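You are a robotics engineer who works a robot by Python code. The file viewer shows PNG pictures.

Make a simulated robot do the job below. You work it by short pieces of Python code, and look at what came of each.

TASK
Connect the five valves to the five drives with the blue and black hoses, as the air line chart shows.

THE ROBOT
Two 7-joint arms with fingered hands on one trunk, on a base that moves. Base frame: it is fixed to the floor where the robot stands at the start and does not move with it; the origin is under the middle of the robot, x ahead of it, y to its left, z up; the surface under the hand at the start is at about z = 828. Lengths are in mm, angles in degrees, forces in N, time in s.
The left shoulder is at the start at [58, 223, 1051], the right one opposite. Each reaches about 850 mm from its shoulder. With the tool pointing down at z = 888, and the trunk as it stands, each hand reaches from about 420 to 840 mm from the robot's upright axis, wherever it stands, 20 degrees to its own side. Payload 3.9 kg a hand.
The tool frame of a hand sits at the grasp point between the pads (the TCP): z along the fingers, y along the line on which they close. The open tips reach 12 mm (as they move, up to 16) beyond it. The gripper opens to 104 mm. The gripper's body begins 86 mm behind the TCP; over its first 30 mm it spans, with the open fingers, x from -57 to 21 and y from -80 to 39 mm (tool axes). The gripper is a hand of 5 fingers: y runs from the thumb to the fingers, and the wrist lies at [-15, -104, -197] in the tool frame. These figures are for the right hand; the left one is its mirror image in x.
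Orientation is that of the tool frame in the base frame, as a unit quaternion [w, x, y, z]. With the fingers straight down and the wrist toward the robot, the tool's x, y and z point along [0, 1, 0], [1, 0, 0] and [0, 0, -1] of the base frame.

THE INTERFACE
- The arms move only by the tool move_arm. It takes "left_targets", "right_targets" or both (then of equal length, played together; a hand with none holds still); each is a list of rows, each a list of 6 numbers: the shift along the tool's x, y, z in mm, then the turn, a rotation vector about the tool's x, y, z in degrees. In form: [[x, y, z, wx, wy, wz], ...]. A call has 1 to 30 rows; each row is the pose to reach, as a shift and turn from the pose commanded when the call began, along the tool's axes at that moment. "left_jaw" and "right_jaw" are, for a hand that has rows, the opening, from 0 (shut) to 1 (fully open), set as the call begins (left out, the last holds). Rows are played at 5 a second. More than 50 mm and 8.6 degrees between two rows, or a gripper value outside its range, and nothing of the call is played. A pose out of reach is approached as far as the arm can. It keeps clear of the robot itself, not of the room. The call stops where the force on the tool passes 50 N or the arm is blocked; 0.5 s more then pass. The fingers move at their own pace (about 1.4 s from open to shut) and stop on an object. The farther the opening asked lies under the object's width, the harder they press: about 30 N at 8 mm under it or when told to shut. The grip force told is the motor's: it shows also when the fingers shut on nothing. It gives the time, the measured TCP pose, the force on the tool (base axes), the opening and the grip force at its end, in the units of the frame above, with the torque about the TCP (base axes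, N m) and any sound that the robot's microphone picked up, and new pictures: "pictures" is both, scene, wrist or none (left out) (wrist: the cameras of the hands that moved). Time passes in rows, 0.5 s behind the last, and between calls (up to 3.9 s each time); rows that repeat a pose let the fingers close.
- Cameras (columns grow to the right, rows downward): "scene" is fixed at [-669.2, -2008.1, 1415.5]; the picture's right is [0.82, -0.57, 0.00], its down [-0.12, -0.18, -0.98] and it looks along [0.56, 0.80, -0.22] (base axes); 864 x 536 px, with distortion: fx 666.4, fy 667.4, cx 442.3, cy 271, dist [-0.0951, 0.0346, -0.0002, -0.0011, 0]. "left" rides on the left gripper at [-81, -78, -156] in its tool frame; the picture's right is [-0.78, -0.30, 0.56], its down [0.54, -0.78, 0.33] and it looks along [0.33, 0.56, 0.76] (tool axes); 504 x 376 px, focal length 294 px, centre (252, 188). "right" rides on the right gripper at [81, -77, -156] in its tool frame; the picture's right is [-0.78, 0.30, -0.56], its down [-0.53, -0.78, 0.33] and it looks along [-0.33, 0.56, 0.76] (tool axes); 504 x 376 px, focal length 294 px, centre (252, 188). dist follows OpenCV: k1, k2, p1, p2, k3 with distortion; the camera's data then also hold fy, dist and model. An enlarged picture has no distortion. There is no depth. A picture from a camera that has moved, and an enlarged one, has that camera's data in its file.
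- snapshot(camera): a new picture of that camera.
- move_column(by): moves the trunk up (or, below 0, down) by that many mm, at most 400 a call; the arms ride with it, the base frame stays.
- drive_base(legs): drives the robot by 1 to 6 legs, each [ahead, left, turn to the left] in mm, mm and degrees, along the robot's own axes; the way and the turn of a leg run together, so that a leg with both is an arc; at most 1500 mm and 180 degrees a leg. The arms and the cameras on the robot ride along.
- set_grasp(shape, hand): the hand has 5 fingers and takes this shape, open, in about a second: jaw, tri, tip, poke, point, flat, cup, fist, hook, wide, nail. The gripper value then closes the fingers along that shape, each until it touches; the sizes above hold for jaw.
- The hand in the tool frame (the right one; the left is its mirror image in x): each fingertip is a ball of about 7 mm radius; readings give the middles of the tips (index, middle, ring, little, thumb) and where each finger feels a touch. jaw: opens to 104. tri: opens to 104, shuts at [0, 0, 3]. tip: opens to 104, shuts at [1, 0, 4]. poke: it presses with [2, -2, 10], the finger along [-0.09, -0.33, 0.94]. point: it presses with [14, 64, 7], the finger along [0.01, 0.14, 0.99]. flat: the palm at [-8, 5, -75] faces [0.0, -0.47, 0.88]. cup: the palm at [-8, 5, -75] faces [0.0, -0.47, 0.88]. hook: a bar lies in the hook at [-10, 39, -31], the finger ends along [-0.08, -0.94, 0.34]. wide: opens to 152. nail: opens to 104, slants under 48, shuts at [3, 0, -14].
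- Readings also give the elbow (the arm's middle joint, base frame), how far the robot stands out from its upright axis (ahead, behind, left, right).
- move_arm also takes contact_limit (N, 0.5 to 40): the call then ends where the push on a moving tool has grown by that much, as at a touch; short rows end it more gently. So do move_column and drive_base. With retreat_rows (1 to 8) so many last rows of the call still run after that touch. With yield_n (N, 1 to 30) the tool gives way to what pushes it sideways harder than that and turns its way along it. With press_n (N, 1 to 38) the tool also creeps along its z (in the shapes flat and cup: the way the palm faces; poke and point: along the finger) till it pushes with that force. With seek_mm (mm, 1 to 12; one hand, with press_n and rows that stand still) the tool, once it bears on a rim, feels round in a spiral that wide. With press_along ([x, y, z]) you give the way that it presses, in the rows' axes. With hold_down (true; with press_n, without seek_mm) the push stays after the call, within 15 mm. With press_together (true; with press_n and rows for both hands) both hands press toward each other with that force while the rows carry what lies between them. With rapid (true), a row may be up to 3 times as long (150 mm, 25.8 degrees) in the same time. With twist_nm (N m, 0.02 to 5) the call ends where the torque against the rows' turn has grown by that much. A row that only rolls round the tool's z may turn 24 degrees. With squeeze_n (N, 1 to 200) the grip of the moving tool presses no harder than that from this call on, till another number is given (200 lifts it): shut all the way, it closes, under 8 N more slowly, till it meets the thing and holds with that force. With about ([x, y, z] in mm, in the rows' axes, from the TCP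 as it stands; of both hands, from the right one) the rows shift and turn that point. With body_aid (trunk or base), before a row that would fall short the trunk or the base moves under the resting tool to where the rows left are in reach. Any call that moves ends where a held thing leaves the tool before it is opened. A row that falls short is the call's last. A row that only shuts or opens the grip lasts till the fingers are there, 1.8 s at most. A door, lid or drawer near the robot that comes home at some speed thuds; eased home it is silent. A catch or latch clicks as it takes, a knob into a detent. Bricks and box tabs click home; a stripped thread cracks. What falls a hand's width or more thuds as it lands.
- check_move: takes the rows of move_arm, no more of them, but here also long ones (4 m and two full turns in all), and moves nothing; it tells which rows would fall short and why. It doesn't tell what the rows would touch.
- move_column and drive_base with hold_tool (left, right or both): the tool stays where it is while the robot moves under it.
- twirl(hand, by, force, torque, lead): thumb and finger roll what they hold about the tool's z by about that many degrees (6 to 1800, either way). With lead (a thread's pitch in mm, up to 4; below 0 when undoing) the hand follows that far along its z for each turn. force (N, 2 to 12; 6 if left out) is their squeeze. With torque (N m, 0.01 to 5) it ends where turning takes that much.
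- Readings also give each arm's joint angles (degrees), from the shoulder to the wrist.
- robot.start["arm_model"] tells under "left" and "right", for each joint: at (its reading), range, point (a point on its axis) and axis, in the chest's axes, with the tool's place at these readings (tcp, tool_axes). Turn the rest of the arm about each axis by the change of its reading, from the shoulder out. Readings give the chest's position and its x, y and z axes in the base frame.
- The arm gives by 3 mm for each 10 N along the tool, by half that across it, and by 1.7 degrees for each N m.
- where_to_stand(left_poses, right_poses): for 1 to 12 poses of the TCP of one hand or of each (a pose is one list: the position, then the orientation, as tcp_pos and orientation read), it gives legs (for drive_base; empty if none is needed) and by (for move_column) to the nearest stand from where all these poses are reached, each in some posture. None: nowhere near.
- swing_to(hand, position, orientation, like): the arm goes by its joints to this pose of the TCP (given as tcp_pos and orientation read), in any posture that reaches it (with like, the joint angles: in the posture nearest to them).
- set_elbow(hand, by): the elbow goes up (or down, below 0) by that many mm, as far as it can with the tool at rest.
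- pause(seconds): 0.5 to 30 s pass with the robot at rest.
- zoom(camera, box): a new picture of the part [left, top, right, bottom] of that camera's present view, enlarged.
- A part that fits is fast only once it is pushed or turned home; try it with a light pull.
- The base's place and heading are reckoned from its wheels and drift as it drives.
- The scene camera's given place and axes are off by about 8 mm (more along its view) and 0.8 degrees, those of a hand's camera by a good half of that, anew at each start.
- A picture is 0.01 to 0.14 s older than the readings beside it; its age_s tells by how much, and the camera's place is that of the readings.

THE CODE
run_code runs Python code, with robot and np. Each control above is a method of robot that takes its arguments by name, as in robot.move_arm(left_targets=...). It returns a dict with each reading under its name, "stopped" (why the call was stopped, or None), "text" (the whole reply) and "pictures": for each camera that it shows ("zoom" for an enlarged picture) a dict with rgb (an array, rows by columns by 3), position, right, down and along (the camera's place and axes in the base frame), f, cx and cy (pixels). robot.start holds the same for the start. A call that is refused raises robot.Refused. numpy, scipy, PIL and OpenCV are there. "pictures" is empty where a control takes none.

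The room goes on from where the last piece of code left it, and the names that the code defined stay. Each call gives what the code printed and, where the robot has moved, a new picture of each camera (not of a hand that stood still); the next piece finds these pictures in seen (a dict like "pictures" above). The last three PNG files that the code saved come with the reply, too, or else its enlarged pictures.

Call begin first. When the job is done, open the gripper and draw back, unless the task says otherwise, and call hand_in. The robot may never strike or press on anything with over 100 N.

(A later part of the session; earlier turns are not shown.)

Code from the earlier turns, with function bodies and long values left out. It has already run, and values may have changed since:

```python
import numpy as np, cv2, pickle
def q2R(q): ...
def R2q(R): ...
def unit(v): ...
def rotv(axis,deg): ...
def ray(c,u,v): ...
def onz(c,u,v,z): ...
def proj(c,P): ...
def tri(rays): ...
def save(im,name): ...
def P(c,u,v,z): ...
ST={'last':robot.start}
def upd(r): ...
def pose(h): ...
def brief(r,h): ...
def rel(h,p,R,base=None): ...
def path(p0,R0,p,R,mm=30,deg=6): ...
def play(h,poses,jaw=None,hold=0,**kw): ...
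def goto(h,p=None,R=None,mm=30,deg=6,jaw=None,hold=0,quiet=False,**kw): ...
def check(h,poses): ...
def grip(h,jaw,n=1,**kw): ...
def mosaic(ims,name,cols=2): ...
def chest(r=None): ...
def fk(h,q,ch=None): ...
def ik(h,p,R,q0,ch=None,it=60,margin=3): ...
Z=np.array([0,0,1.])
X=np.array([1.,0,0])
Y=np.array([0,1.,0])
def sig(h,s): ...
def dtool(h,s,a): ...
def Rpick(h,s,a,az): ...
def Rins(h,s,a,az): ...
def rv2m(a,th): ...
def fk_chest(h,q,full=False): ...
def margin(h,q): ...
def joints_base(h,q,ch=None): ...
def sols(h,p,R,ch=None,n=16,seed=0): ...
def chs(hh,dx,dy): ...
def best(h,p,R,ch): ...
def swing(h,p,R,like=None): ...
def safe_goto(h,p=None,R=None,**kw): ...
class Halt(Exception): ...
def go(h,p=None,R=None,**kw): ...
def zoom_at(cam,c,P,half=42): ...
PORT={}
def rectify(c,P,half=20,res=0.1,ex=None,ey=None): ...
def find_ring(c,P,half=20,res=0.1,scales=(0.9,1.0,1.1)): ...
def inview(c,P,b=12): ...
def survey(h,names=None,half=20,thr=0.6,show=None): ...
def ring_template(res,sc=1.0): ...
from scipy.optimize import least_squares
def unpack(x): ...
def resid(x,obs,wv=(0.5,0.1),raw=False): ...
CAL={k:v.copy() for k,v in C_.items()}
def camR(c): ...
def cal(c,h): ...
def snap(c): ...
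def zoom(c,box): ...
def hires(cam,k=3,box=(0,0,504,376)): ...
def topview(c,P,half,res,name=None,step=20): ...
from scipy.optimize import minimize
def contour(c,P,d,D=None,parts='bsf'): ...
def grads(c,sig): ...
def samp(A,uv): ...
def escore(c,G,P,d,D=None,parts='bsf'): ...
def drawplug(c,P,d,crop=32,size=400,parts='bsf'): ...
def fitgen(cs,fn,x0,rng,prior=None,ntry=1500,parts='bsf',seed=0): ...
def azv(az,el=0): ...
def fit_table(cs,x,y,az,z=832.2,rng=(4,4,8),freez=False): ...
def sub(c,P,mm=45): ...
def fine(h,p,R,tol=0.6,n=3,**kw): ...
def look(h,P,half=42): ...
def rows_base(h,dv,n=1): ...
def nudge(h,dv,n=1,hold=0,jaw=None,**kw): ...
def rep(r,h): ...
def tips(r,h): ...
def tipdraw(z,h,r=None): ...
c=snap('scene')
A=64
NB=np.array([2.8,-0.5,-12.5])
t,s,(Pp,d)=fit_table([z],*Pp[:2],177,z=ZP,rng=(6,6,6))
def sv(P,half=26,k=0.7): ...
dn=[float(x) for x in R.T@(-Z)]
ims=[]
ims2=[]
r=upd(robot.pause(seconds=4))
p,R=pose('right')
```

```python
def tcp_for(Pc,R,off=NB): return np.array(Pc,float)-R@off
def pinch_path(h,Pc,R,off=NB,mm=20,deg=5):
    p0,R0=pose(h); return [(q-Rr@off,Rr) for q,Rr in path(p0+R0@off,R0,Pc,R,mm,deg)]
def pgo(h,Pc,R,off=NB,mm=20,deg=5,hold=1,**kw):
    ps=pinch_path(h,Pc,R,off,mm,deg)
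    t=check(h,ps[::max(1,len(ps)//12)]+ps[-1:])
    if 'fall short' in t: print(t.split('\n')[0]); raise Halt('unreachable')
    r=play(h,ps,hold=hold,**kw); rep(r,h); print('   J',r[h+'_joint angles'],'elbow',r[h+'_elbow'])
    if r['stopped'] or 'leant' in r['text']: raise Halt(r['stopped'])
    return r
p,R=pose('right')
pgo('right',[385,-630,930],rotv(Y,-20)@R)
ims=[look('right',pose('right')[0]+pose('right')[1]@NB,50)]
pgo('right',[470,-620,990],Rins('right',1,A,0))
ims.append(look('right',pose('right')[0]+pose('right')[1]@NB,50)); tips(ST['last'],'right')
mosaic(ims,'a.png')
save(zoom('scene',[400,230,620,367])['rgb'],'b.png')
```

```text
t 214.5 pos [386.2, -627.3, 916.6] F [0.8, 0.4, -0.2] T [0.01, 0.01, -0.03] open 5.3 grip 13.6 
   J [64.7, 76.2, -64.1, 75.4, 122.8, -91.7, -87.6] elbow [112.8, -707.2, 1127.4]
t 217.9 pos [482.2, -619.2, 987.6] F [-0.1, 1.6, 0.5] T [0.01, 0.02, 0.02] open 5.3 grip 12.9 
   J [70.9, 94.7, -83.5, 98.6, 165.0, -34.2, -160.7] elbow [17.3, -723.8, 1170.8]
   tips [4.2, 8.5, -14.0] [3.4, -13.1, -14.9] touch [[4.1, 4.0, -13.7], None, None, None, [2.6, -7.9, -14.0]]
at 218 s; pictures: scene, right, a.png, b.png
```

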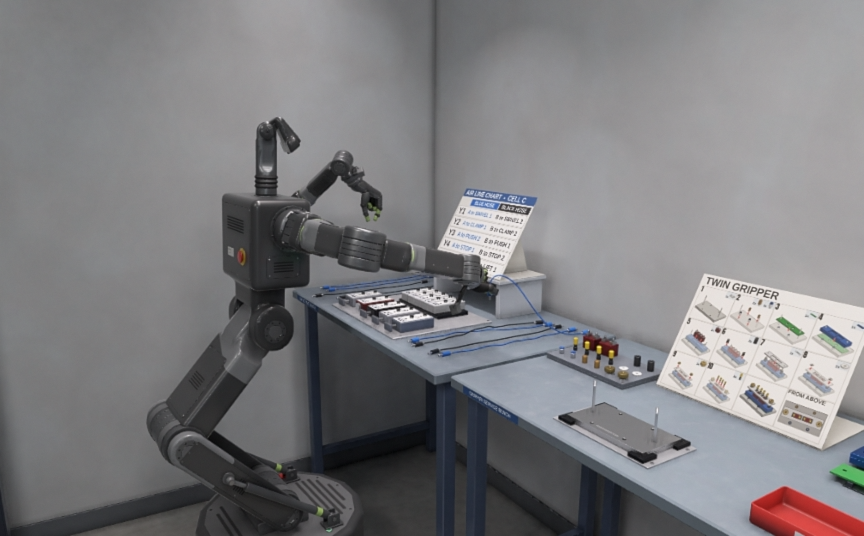

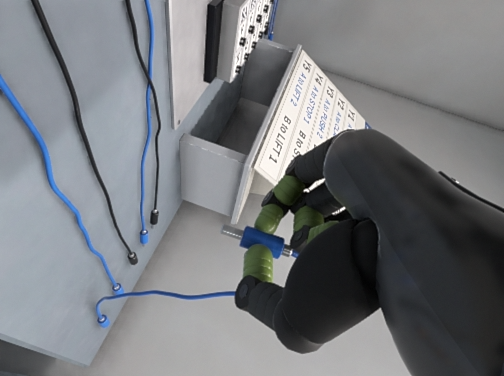

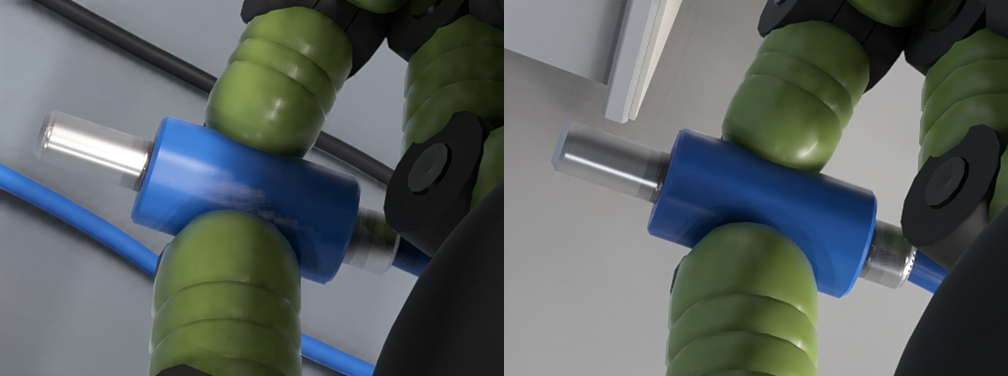

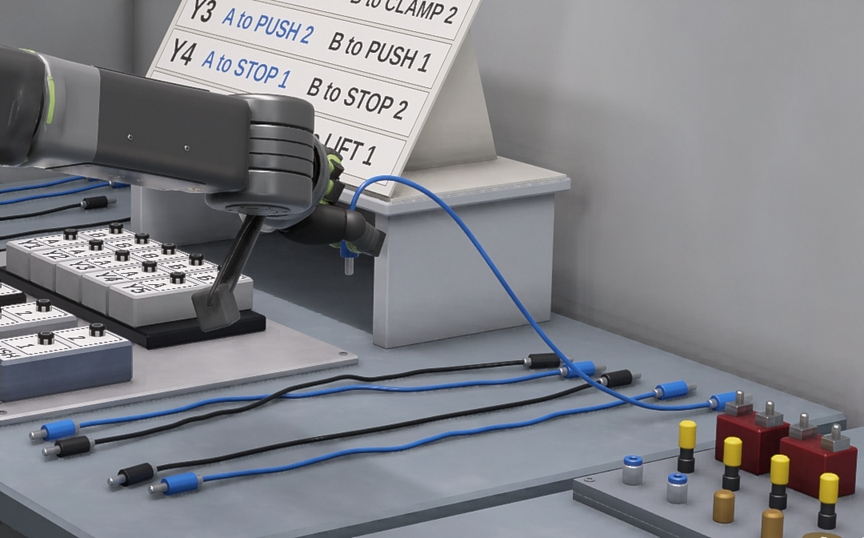

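```python
r=upd(robot.set_elbow(hand='right',by=-110)); rep(r,'right'); print(r['right_joint angles'],r['right_elbow'])
pgo('right',[530,-620,1100],Rins('right',1,A,15))
pgo('right',[540,-610,1210],Rins('right',1,A,20),mm=15)
save(zoom('scene',[380,150,660,360])['rgb'],'b.png')
```

```text
t 220.2 pos [480.2, -619.2, 986.6] F [0.0, 0.4, 0.3] T [0.05, -0.01, -0.01] open 4.7 grip 13.0 ['right hand out of reach, approached as far as the arm can: row 1']
[141.2, 99.2, -145.1, 98.7, 145.6, -38.2, -145.9] [6.3, -718.7, 1123.9]
t 222.7 pos [544.9, -616.5, 1099.2] F [0.3, -1.1, 0.4] T [0.01, 0.0, -0.01] open 4.7 grip 13.5 
   J [124.4, 76.7, -124.1, 72.8, 164.9, -62.7, -153.9] elbow [109.6, -710.5, 1200.7]
t 225.5 pos [551.0, -604.1, 1206.4] F [-0.1, 0.0, 0.0] T [-0.02, 0.05, -0.01] open 5.2 grip 13.3 
   J [111.6, 70.5, -89.2, 62.2, 149.6, -78.0, -137.2] elbow [143.2, -697.5, 1209.0]
at 226 s; pictures: scene, right, b.png
```

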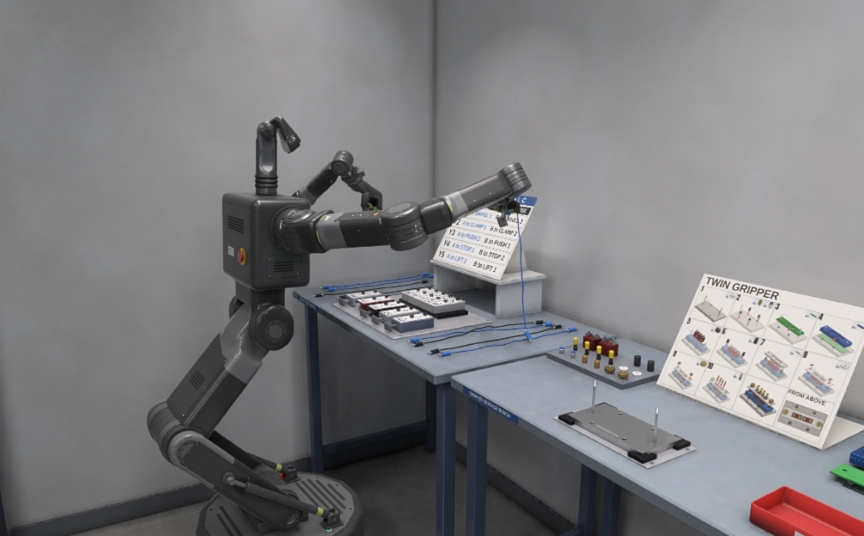

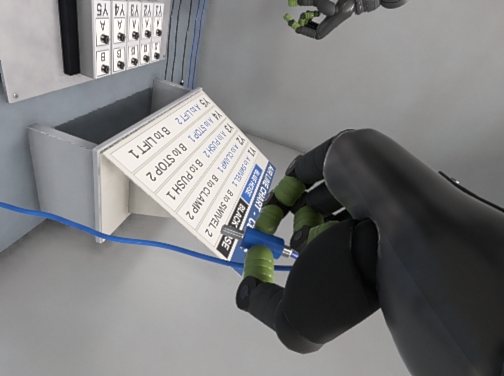

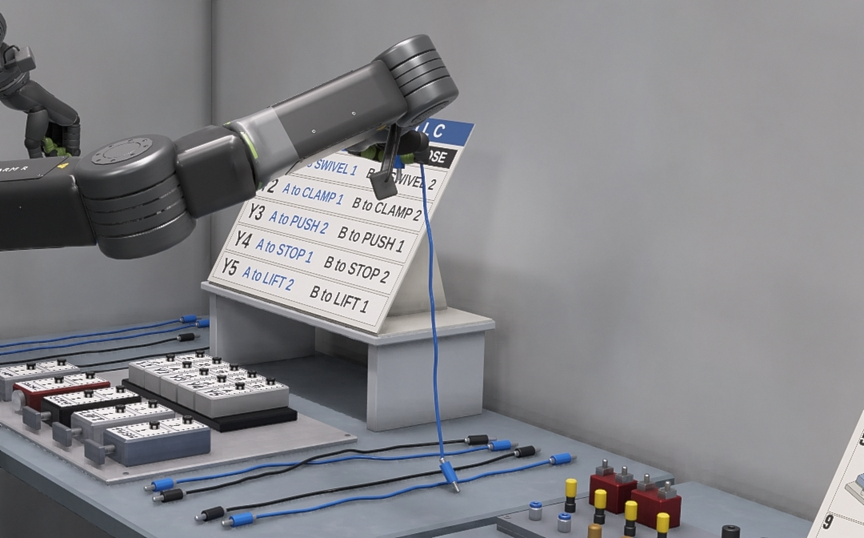

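```python
pgo('right',[500,-590,1290],Rins('right',1,A,20),mm=10)
pgo('right',[430,-330,1340],Rins('right',1,A,20),mm=15)
for az in (-45,-60,-90,-115):
    print(az,best('left',[480,-300,980],Rins('left',-1,30,az),None))
    print('   valve',best('left',[572,-267,895],Rins('left',-1,30,az),None))
    print('   valve B1',best('left',[631,-86,895],Rins('left',-1,30,az),None))
ims=[]
for i in range(3):
    upd(robot.pause(seconds=0.7)); ims.append(zoom('scene',[400,130,520,330]))
mosaic(ims,'b.png',3)
```

```text
t 228.3 pos [510.8, -585.2, 1285.9] F [0.5, -0.7, -1.1] T [0.01, -0.06, 0.03] open 4.3 grip 13.8 
   J [119.9, 71.1, -83.9, 66.7, 144.4, -82.2, -123.9] elbow [133.6, -694.2, 1226.0]
t 234.0 pos [442.3, -324.3, 1336.5] F [-0.3, -0.4, -0.6] T [0.0, 0.0, -0.02] open 4.4 grip 13.2 
   J [134.2, 62.7, -88.1, 106.3, 131.5, -51.5, -82.2] elbow [148.6, -676.4, 1276.9]
-45  | m  4 [  76   -6  -78   93   26 -111  135] | m 10 [  87   -4  -88   93 -141  105  -35]
   valve  | m 22 [ 74  -1 -85  77  25 -89 132]        | m  9 [  74   -1  -85   77 -155   89  -48]
   valve B1  | m 40 [ 86  25 -99  87  37 -70 132]        | m  5 [  65   23  -69   87 -159   80  -66]
-60  | m 22 [ 89   2 -90  99  40 -93 136]        | m 10 [  74    1  -76   99 -154  101  -57]
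   valve  | m 28 [  86    5 -100   83   37  -71  132] | m  7 [  70    5  -80   83 -157   80  -63]
   valve B1  | m 47 [ 63  27 -66  87  28 -68  98]        | m 13 [  65   28  -68   87 -151   67  -81]
-90  | m 33 [ 70  10 -69 102  36 -79  91]        | m 22 [  74   12  -73  102 -142   76  -85]
   valve  | m 37 [ 77  14 -86  82  44 -51  89]        | m 23 [  68   13  -74   82 -141   57  -99]
   valve B1  | m 54 [ 83  34 -93  78  70 -35  63]        | m 47 [  72   33  -75   78 -117   44 -123]
-115  | m 36 [ 68  13 -62  94  57 -66  56]        | m 39 [  77   16  -74   94 -117   58 -118]
   valve  | m 33 [ 65  10 -61  69  64 -54  32]        | m 27 [  71   13  -73   69 -108   47 -145]
   valve B1  | m 46 [ 65  23 -52  58  83 -59   3]        | m  5 [  94   26 -116   58  -35   34  167]
at 239 s; pictures: scene, right
```

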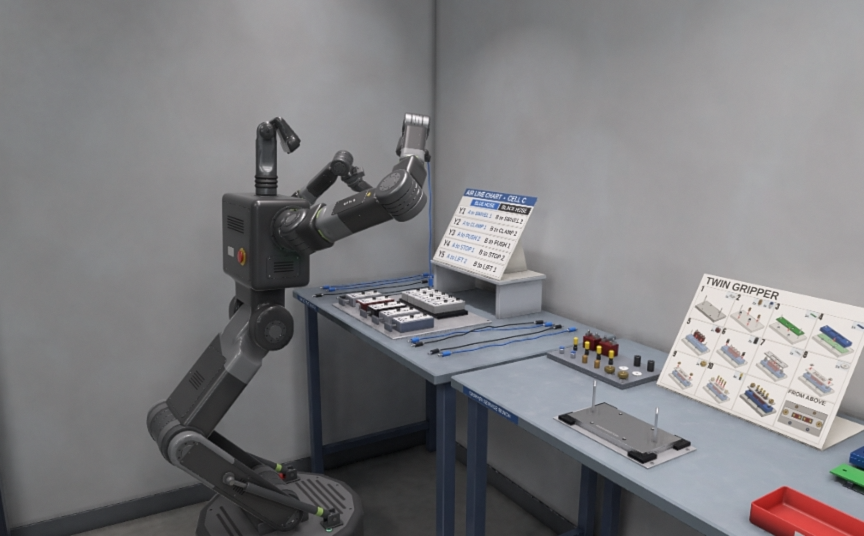

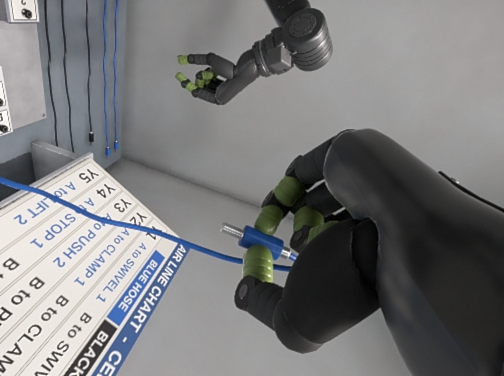

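```python
CAL.pop('scene',None)
z=zoom('scene',[380,290,440,327])
obs_s=[('PUSH1',458,368),('PUSH2',648,337),('LIFT1',264,275),('LIFT2',450,246),('STOP1',83,189),('STOP2',264,163),('SWIVEL2',92,86),('A3',740,64),('A2',644,26),('A4',840,104)]
def rs(x):
    CAL['scene']=x; zc=cal({**z,'cal':False},'scene')
    return np.r_[np.concatenate([proj(zc,PORT[n])-[u,v] for n,u,v in obs_s]),x[:3]/[8,8,16],x[3:]/0.8]
s_=least_squares(rs,np.zeros(6)); print(s_.x,np.abs(rs(s_.x)[:20]).max()); CAL['scene']=s_.x
c=snap('scene')
go('left',[440,-120,1060],Rins('left',-1,30,-90),jaw=0.4)
upd(robot.pause(seconds=1))
Pg=np.array([490,-320,965.])
zs=zoom_at('scene',c,Pg,40); zl=look('left',Pg,110)
mosaic([zs,zl],'a.png'); print(proj(zs,Pg),proj(zl,Pg))
```

```text
[-2.82 -0.13 -8.23  0.82  0.61 -0.17] 1.355580992292687
left t 241.9 stop None pos [440.3, -119.2, 1060.3] F [0.5, -0.5, -0.6] T [0.01, -0.02, 0.0] open 41.4 grip 0.2 J [66.7, 37.3, -46.7, 125.6, 56.3, -87.6, 81.1]
   err 0.9 mm 0.3 deg
[431.51 268.56] [326.65 188.05]
at 243 s; pictures: scene, left, a.png
```

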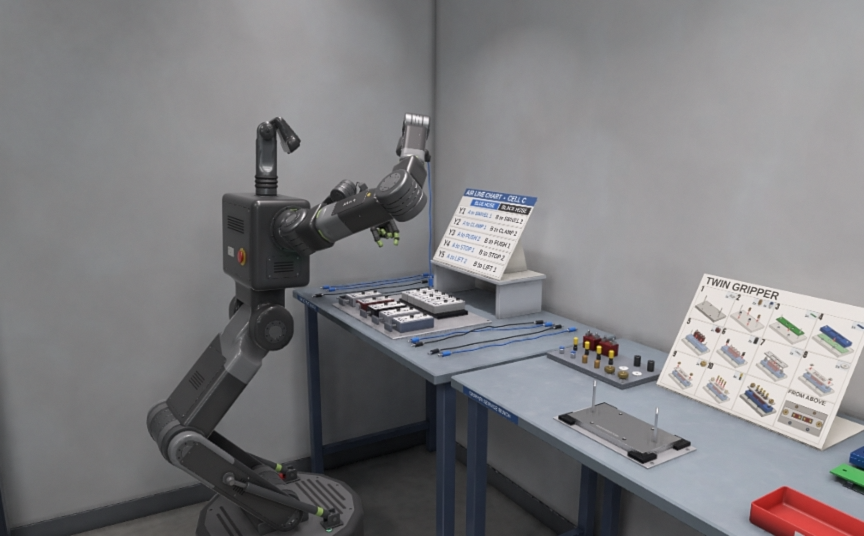

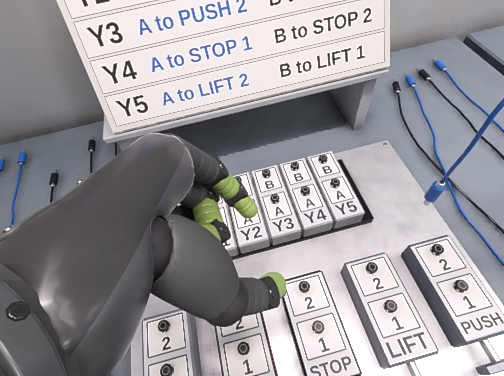

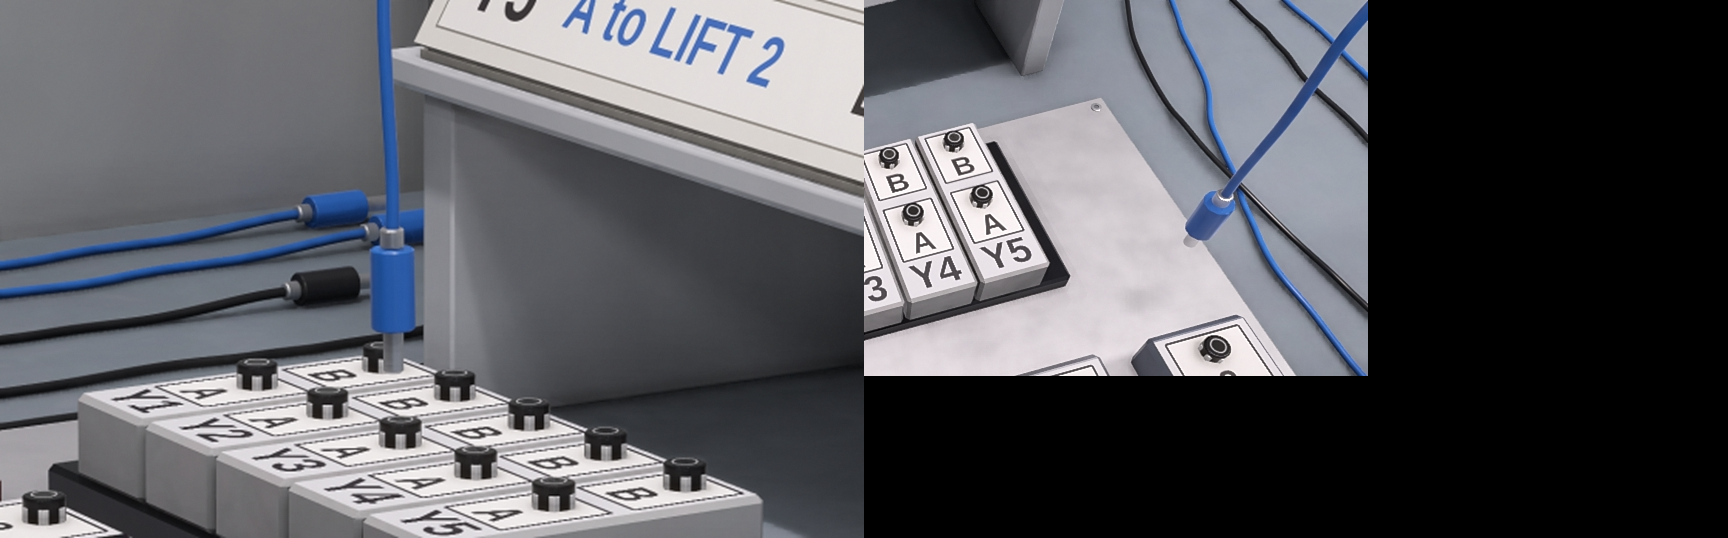

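```python
src11 = r'''
def shiftc(c,v): return {**c,'position':c['position']-v}
def fit_free(cs,P0,d0,rp=3.0,ra=8.0,ro=2.0,parts='bsf',ntry=1200,seed=0):
    d0=unit(d0); P0=np.array(P0,float)
    e1=unit(np.cross(d0,[0.3,0.5,0.81] if abs(d0[2])<0.7 else X)); e2=np.cross(d0,e1)
    cs=[sub(c,P0) for c in cs]
    n=unit(np.cross(cs[0]['position']-P0,cs[1]['position']-P0)) if len(cs)>1 else Z
    def fn(x): return P0+x[:3],unit(d0+np.tan(np.radians(x[3]))*e1+np.tan(np.radians(x[4]))*e2)
    def cams(x): return [cs[0]]+[shiftc(c,n*x[5]) for c in cs[1:]]
    rng=np.array([rp,rp,rp,ra,ra,ro]); rs=np.random.default_rng(seed)
    sc=[c['f']/((P0-c['position'])@c['along']) for c in cs]
    def cost(x,Gs):
        P,d=fn(x); return -np.mean([escore(c,G,P,d,None,parts) for c,G in zip(cams(x),Gs)])+0.002*np.sum((x/rng)**2)
    Gs=[[grads(c,max(1.0,s*mm)) for c,s in zip(cs,sc)] for mm in (0.8,0.4,0.18)]
    C=[np.zeros(6)]+[rng*rs.normal(0,0.45,6) for _ in range(ntry)]
    f=np.array([cost(x,Gs[0]) for x in C]); cand=[C[i] for i in np.argsort(f)[:6]]
    for lv,(G,st) in enumerate(zip(Gs,(0.25,0.12,0.06))):
        out=[]
        for x in cand:
            r=minimize(cost,x,args=(G,),method='Nelder-Mead',options=dict(initial_simplex=np.vstack([x,x+np.diag(rng*st)]),xatol=0.02,fatol=1e-4,maxfev=500)); out.append((r.fun,r.x))
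        out.sort(key=lambda t:t[0]); cand=[o[1] for o in out[:(4,2,1)[lv]]]
    x=cand[0]; P,d=fn(x)
    scs=[round(escore(c,G,P,d,None,parts),2) for c,G in zip(cams(x),Gs[2])]
    return P,d,x[5],scs,[drawplug(c,P,d,parts=parts) for c in cams(x)]
def sub(c,P,mm=45):
    u,v=proj(c,P); k=int(mm*c['f']/((P-c['position'])@c['along'])); x0=max(0,int(u)-k); y0=max(0,int(v)-k)
    return {**c,'rgb':c['rgb'][y0:int(v)+k,x0:int(u)+k],'cx':c['cx']-x0,'cy':c['cy']-y0}
SC=snap('scene')
def zscene(P,half=20): return zoom_at('scene',SC,P,half)
'''
open('h11.py','w').write(src11); exec(src11)
Pg,e=tri([ray(zs,393,288),ray(zl,346,219)]); print(Pg,e)
tiles=[]
for i in range(2):
    zl=look('left',Pg); zs=zscene(Pg)
    Pf,df,off,scs,ims=fit_free([zl,zs],Pg,-Z); print(Pf,df,off,scs); tiles+=ims
    upd(robot.pause(seconds=0.8))
mosaic(tiles,'a.png',4)
```

```text
[ 474.8  -321.26  960.86] [0.7346293593259892, 0.7346293593258569]
[ 475.4  -321.22  960.94] [ 0.   -0.02 -1.  ] -0.023862258712792177 [0.35, 0.48]
[ 475.39 -321.22  960.92] [-0.   -0.02 -1.  ] -0.00020927972719131144 [0.35, 0.48]
at 245 s; pictures: scene, a.png
```

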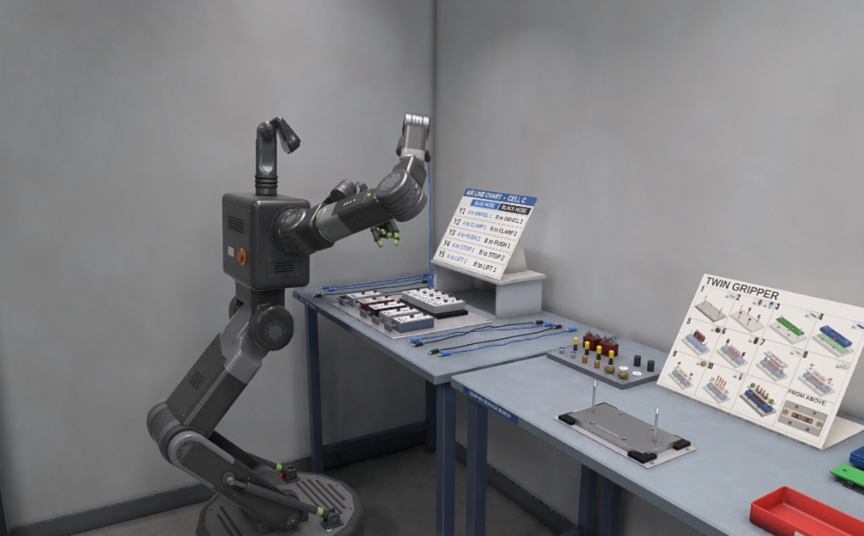

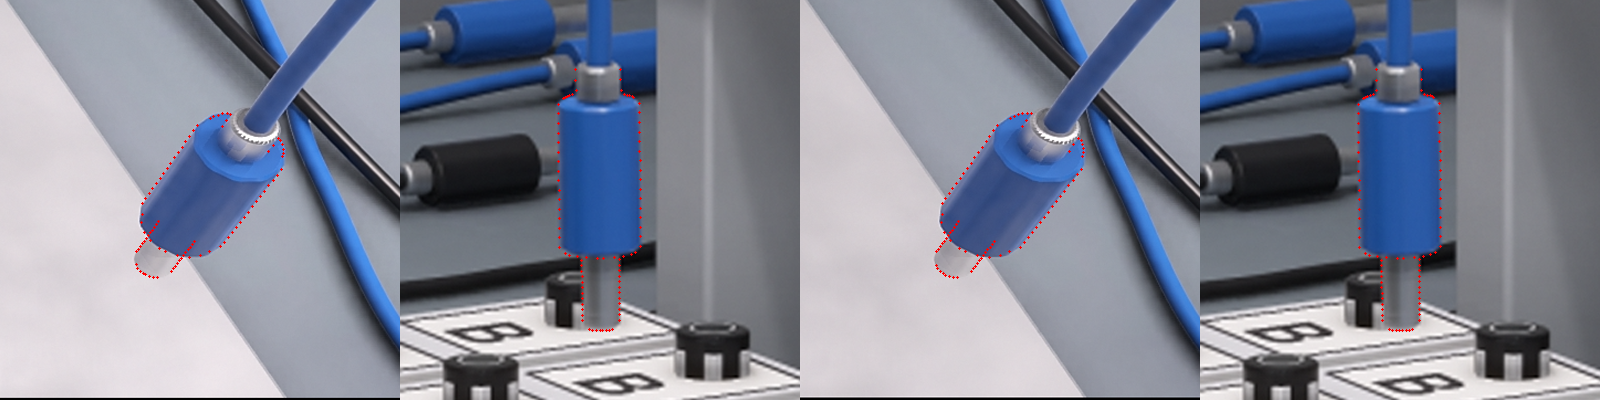

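```python
TBL=np.array([-0.4,-0.7,3.2])
RL=Rins('left',-1,30,-90)
pgo('left',Pf+[0,60,15],RL,off=TBL,jaw=0.33)
pgo('left',Pf,RL,off=TBL,mm=10,hold=3); upd(robot.pause(seconds=1))
zl=look('left',Pf); zs=zscene(Pf)
Pf,df,off,scs,ims=fit_free([zl,zs],Pf,-Z); print(Pf,df,off,scs)
p,R=pose('left'); print('in tool',R.T@(Pf-p),R.T@df); tips(ST['last'],'left')
mosaic(ims+[tipdraw(zl,'left')],'a.png',3); save(tipdraw(zs,'left'),'b.png')
```

```text
t 247.0 pos [475.3, -260.5, 979.3] F [0.5, 0.3, 1.5] T [0.0, 0.02, -0.01] open 32.4 grip 0.0 
   J [64.7, 15.6, -62.8, 108.7, 35.1, -81.7, 86.9] elbow [312.6, 122.5, 1022.1]
t 249.5 pos [476.7, -318.8, 963.1] F [0.05, -0.08, 0.09] T [0.03, -0.01, 0.0] open 32.4 grip 0.1 
   J [64.2, 6.4, -65.7, 100.3, 30.3, -80.3, 88.5] elbow [315.2, 73.3, 1017.2]
[ 475.68 -321.01  960.92] [ 0.   -0.03 -1.  ] -0.1284678723467794 [0.42, 0.46]
in tool [-0.95 -1.21  2.96] [0.48 0.01 0.88]
   tips [-0.1, 23.8, 4.1] [0.3, -25.6, 3.6] touch None
at 251 s; pictures: scene, left, a.png, b.png
```

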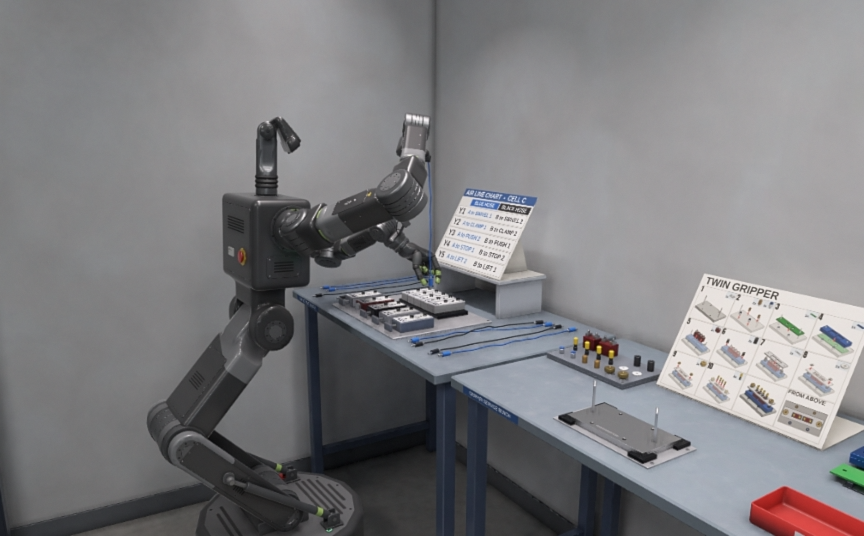

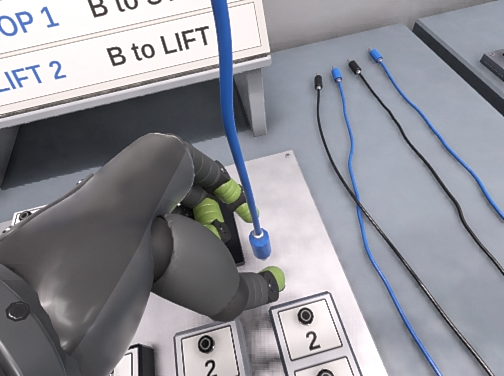

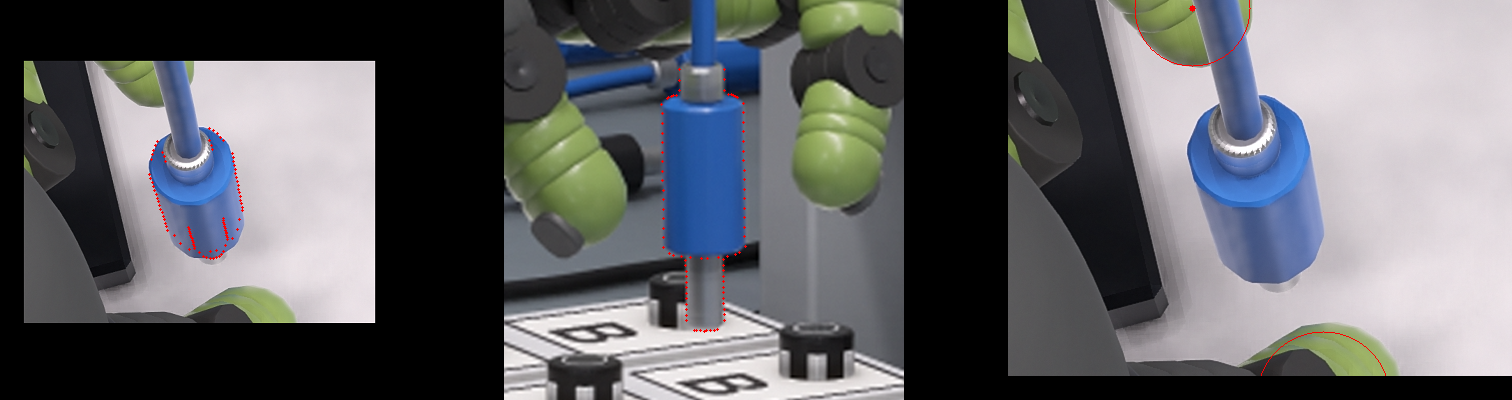

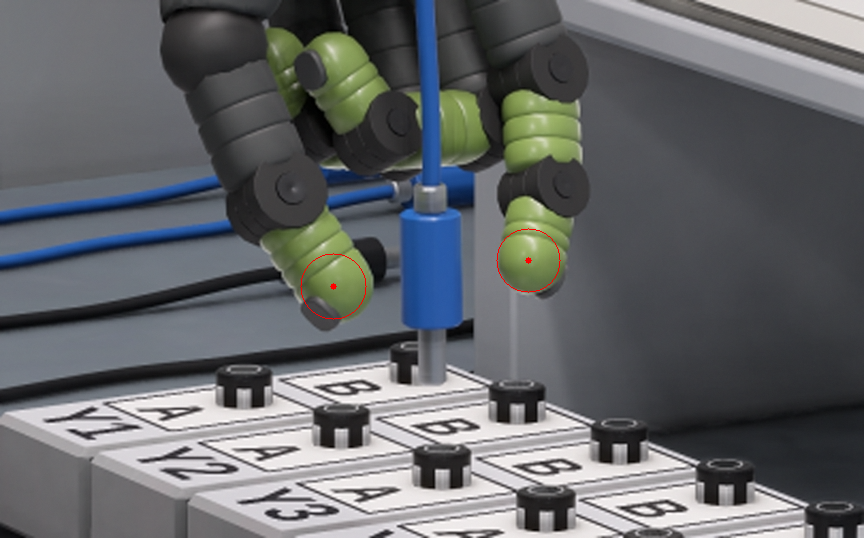

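```python
r=grip('left',0.17,n=3); 
tiles=[]
for f in (6,15,30):
    r=grip('left',0,n=7,squeeze_n=f); rep(r,'left'); tips(r,'left')
    zl=look('left',Pf); zs=zscene(Pf)
    Pf2,df2,off,scs,ims=fit_free([zl,zs],Pf,-Z,rp=2,ra=6); p,R=pose('left'); print('in tool',R.T@(Pf2-p),R.T@df2,df2,off,scs); tiles+=ims
    if r['left_opening']<4: break
mosaic(tiles,'a.png',4)
```

```text
t 253.7 pos [476.9, -318.7, 963.0] F [-0.03, -0.23, 0.01] T [0.0, -0.01, -0.02] open 0.0 grip 5.7 ['stopped in row 4 (left hand): the held thing left the tool; the commanded pose is now the measured one']
   tips [-0.4, 6.8, 5.2] [-0.2, -7.1, 3.9] touch None
in tool [-1.62 -1.78  3.02] [ 0.52 -0.08  0.85] [-0.09  0.02 -1.  ] 0.2424903504778177 [0.24, 0.27]
at 254 s; pictures: scene, left, a.png
```

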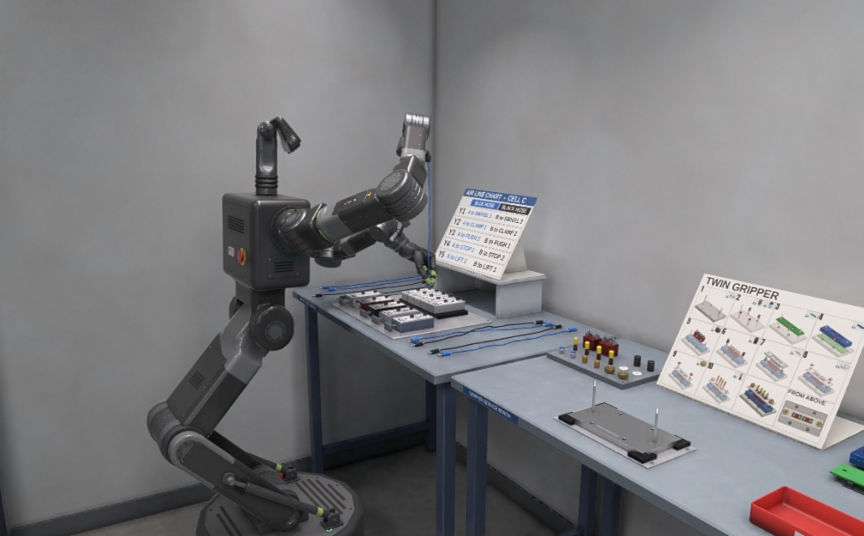

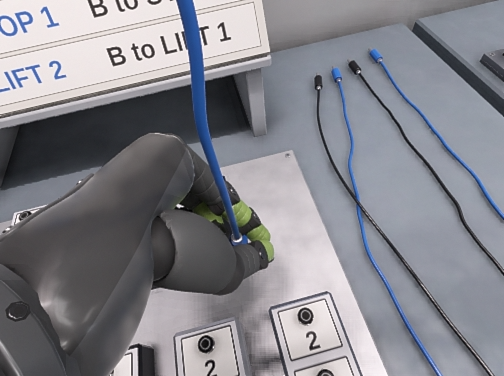

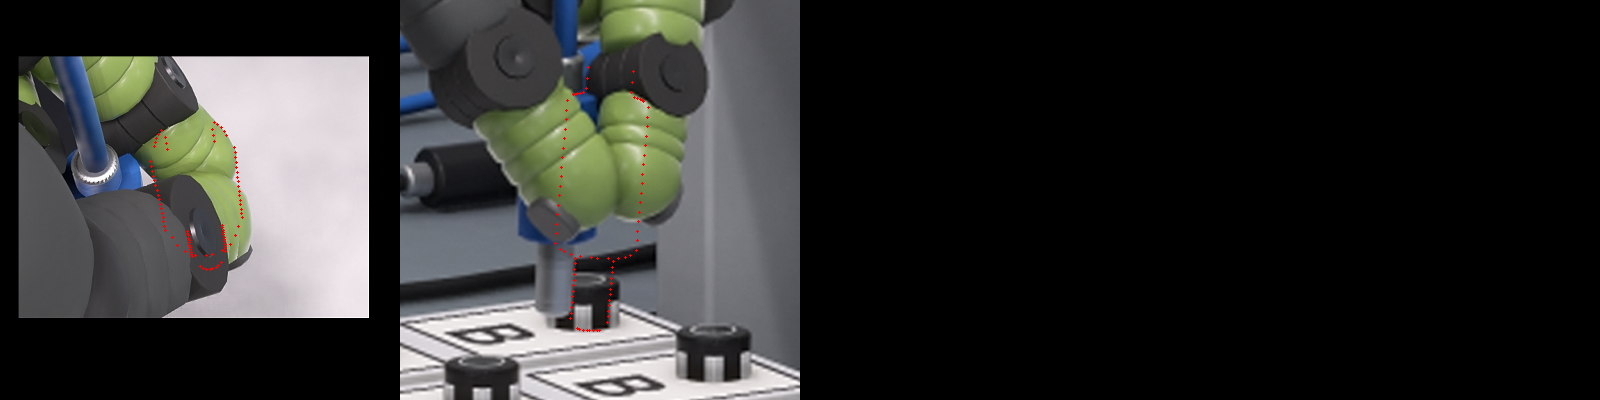

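```python
r=grip('left',0.4,n=2,squeeze_n=200)
r=nudge('left',[0,60,10],n=4)
upd(robot.set_grasp(shape='tri',hand='left'))
RL=Rins('left',-1,15,-90); TRL=np.array([0.3,0.5,3.0])
pgo('left',Pf+[0,45,5],RL,off=TRL,jaw=0.36)
pgo('left',Pf,RL,off=TRL,mm=8,hold=3); upd(robot.pause(seconds=2))
zl=look('left',Pf); zs=zscene(Pf)
Pf,df,off,scs,ims=fit_free([zl,zs],Pf,-Z,rp=5); print(Pf,df,off,scs)
p,R=pose('left'); print('in tool',R.T@(Pf-p),R.T@df); print(ST['last']['left_fingertips'],ST['last'].get('left_touch'))
mosaic(ims+[tipdraw(zl,'left')],'a.png',3); save(zscene(Pf+[0,0,30],36)['rgb'],'b.png')
```

```text
t 259.9 pos [474.4, -275.3, 969.3] F [-0.8, -0.7, -0.5] T [-0.03, 0.0, 0.01] open 36.9 grip 0.0 
   J [70.9, 6.8, -68.1, 100.6, 35.1, -92.8, 83.2] elbow [329.7, 73.3, 1047.5]
t 261.8 pos [475.1, -321.5, 961.5] F [-0.2, -0.27, 0.01] T [0.02, -0.02, 0.01] open 37.5 grip 0.1 
   J [71.3, -0.5, -70.0, 93.3, 32.1, -91.8, 84.0] elbow [333.1, 29.9, 1051.0]
[ 473.41 -319.69  960.23] [-0.04 -0.01 -1.  ] -0.19717205869404042 [0.54, 0.53]
in tool [ 2.05 -1.8   0.65] [ 0.25 -0.05  0.97]
[[-8.2, 25.4, 4.0], [8.6, 26.8, 4.1], [24.7, -6.8, -54.6], [36.5, -7.8, -60.8], [0.1, -25.6, 3.6]] None
at 264 s; pictures: scene, left, a.png, b.png
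```

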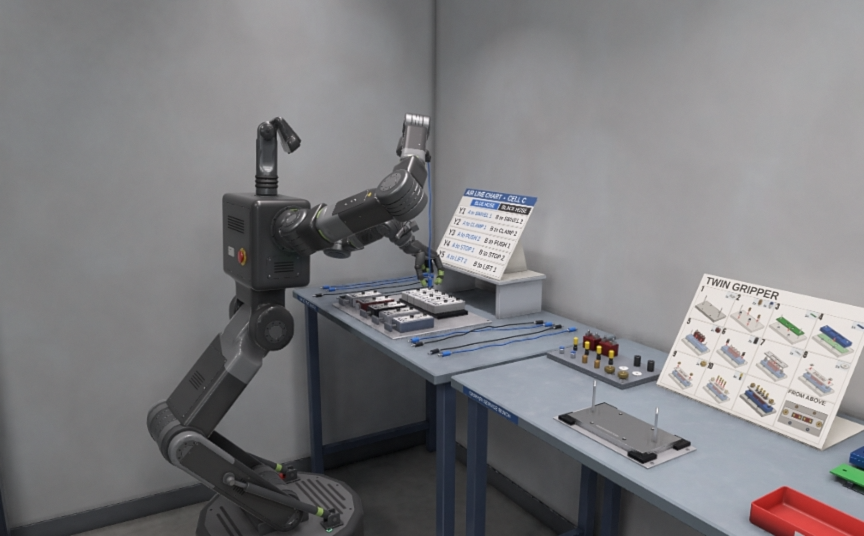

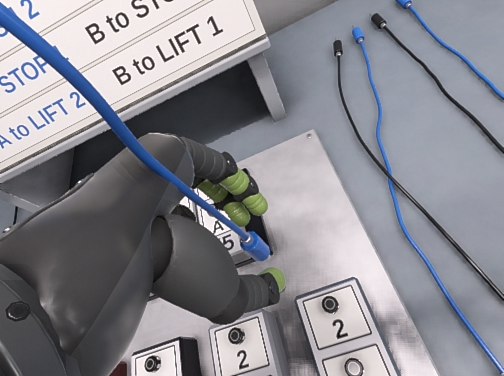

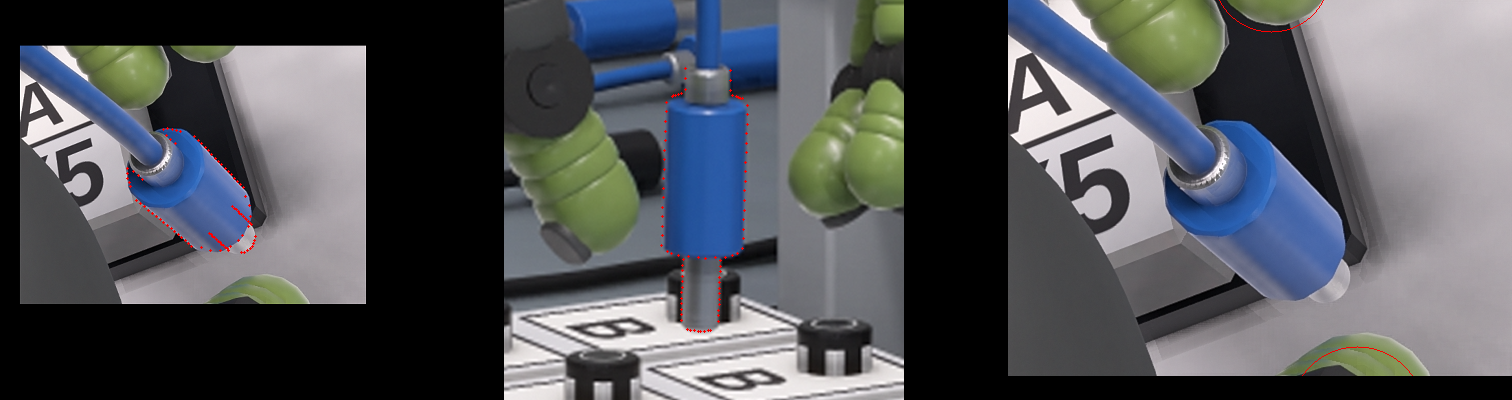

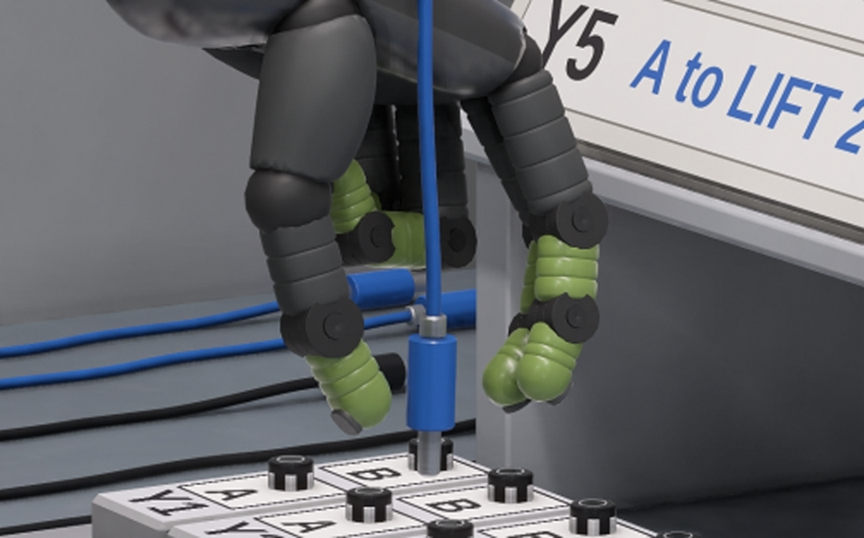

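```python
p,R=pose('left'); r=nudge('left',Pf-(p+R@TRL),n=1,hold=2,jaw=0.2); 
tiles=[]
for f in (6,15,30):
    r=grip('left',0,n=7,squeeze_n=f); rep(r,'left'); print(r['left_fingertips'],r.get('left_touch'))
    zl=look('left',Pf); zs=zscene(Pf)
    Pf2,df2,off,scs,ims=fit_free([zl,zs],Pf,-Z,rp=3,ra=8); p,R=pose('left'); print('in tool',R.T@(Pf2-p),R.T@df2,df2,off,scs); tiles+=ims
    if r['left_opening']<2: break
mosaic(tiles,'a.png',4)
```

```text
t 267.4 pos [473.2, -318.2, 963.2] F [0.18, -0.04, -0.01] T [0.0, 0.01, 0.04] open 3.4 grip 4.3 
[[-8.7, 7.0, 4.0], [7.9, 10.7, 4.7], [24.7, -6.0, -62.1], [37.3, -7.3, -67.3], [-1.2, -10.1, 2.7]] [[-5.4, 5.8, 1.2], [4.9, 6.9, 4.6], None, None, [-0.3, -3.7, 2.6]]
in tool [-0.18  2.11  4.19] [ 0.17 -0.08  0.98] [-0.07 -0.09 -0.99] -0.24217283233051884 [0.24, 0.38]
t 269.1 pos [473.2, -318.2, 963.2] F [0.13, -0.12, -0.16] T [-0.01, -0.01, 0.03] open 3.4 grip 10.3 
[[-8.3, 4.4, 3.4], [8.3, 10.9, 4.5], [24.9, -4.1, -65.3], [37.1, -5.9, -69.4], [-0.8, -7.9, 2.0]] [[-4.4, 6.4, 1.8], [5.1, 8.2, 3.9], None, None, [-0.3, -2.8, 3.1]]
in tool [2.56 4.06 2.28] [0.32 0.06 0.94] [ 0.06  0.07 -1.  ] -3.258010115668338 [0.22, 0.21]
t 270.8 pos [473.2, -318.2, 963.2] F [0.25, 0.03, 0.26] T [-0.02, 0.0, 0.06] open 0.2 grip 19.4 ['stopped in row 6 (left hand): the held thing left the tool; the commanded pose is now the measured one']
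[[-8.3, 1.3, 3.5], [8.7, 1.2, 1.4], [26.4, -3.3, -66.5], [36.6, -6.3, -70.9], [-1.0, 4.6, -2.4]] [None, [0.8, 19.2, -8.3], None, None, None]
in tool [-2.79 -0.3   2.5 ] [0.23 0.03 0.97] [ 0.04 -0.02 -1.  ] 1.1629376860307195 [0.1, 0.2]
at 272 s; pictures: scene, left, a.png
```

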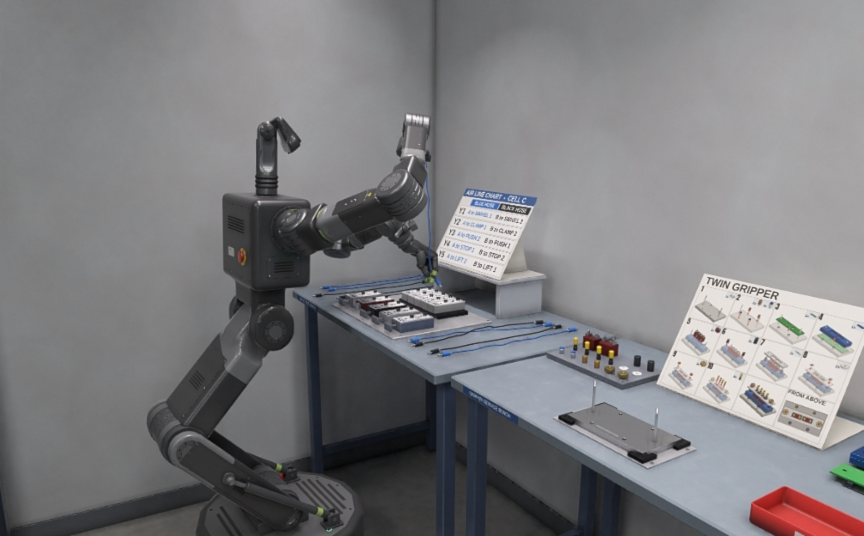

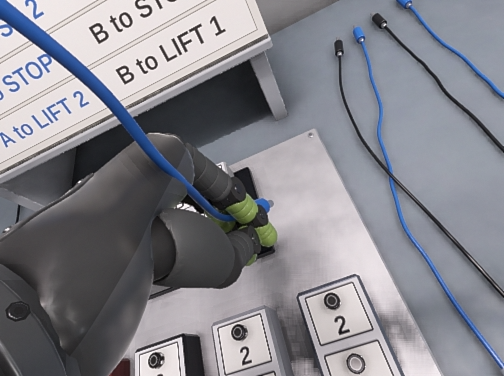

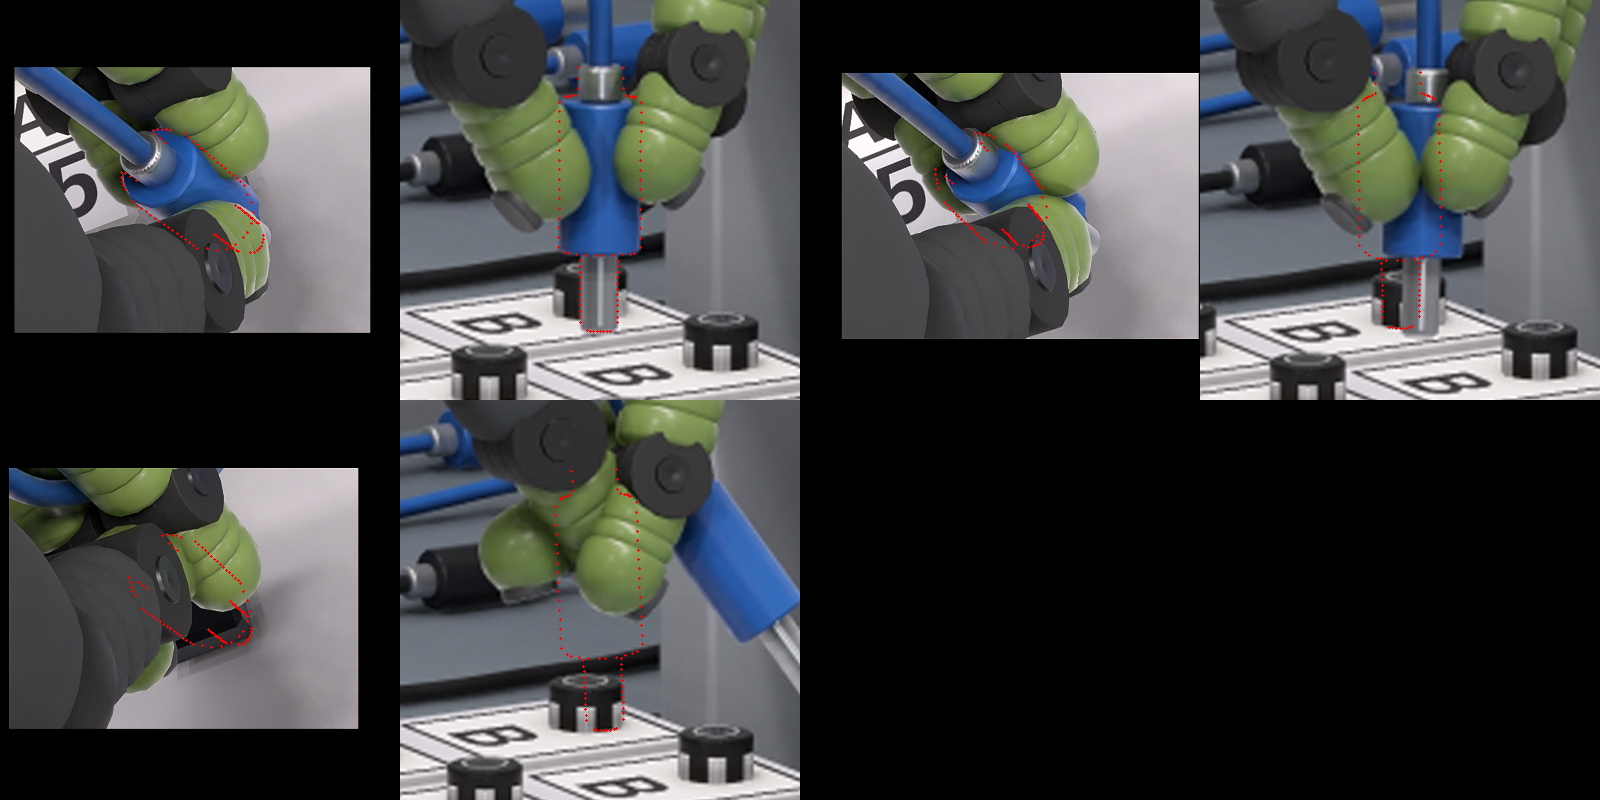

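```python
r=grip('left',0.35,n=4,squeeze_n=200); rep(r,'left'); print(r.get('left_touch'))
ims=[zscene(Pf+[0,0,20],36)]
r=nudge('left',[0,0,30],n=4,hold=2); rep(r,'left'); print(r.get('left_touch'))
ims.append(zscene(Pf+[0,0,20],36))
mosaic(ims,'a.png')
```

```text
t 274.2 pos [473.2, -318.2, 963.2] F [-0.19, -0.06, 0.22] T [0.01, -0.01, -0.04] open 35.3 grip 0.0 
[[-5.1, 39.0, -11.0], [1.5, 42.7, -7.7], None, None, None]
t 276.1 pos [471.5, -318.5, 993.4] F [-0.22, 0.12, -0.47] T [-0.01, 0.05, 0.04] open 36.2 grip 0.1 
[[-5.1, 38.9, -11.0], [1.7, 42.8, -9.1], None, None, None]
at 276 s; pictures: scene, left, a.png
```

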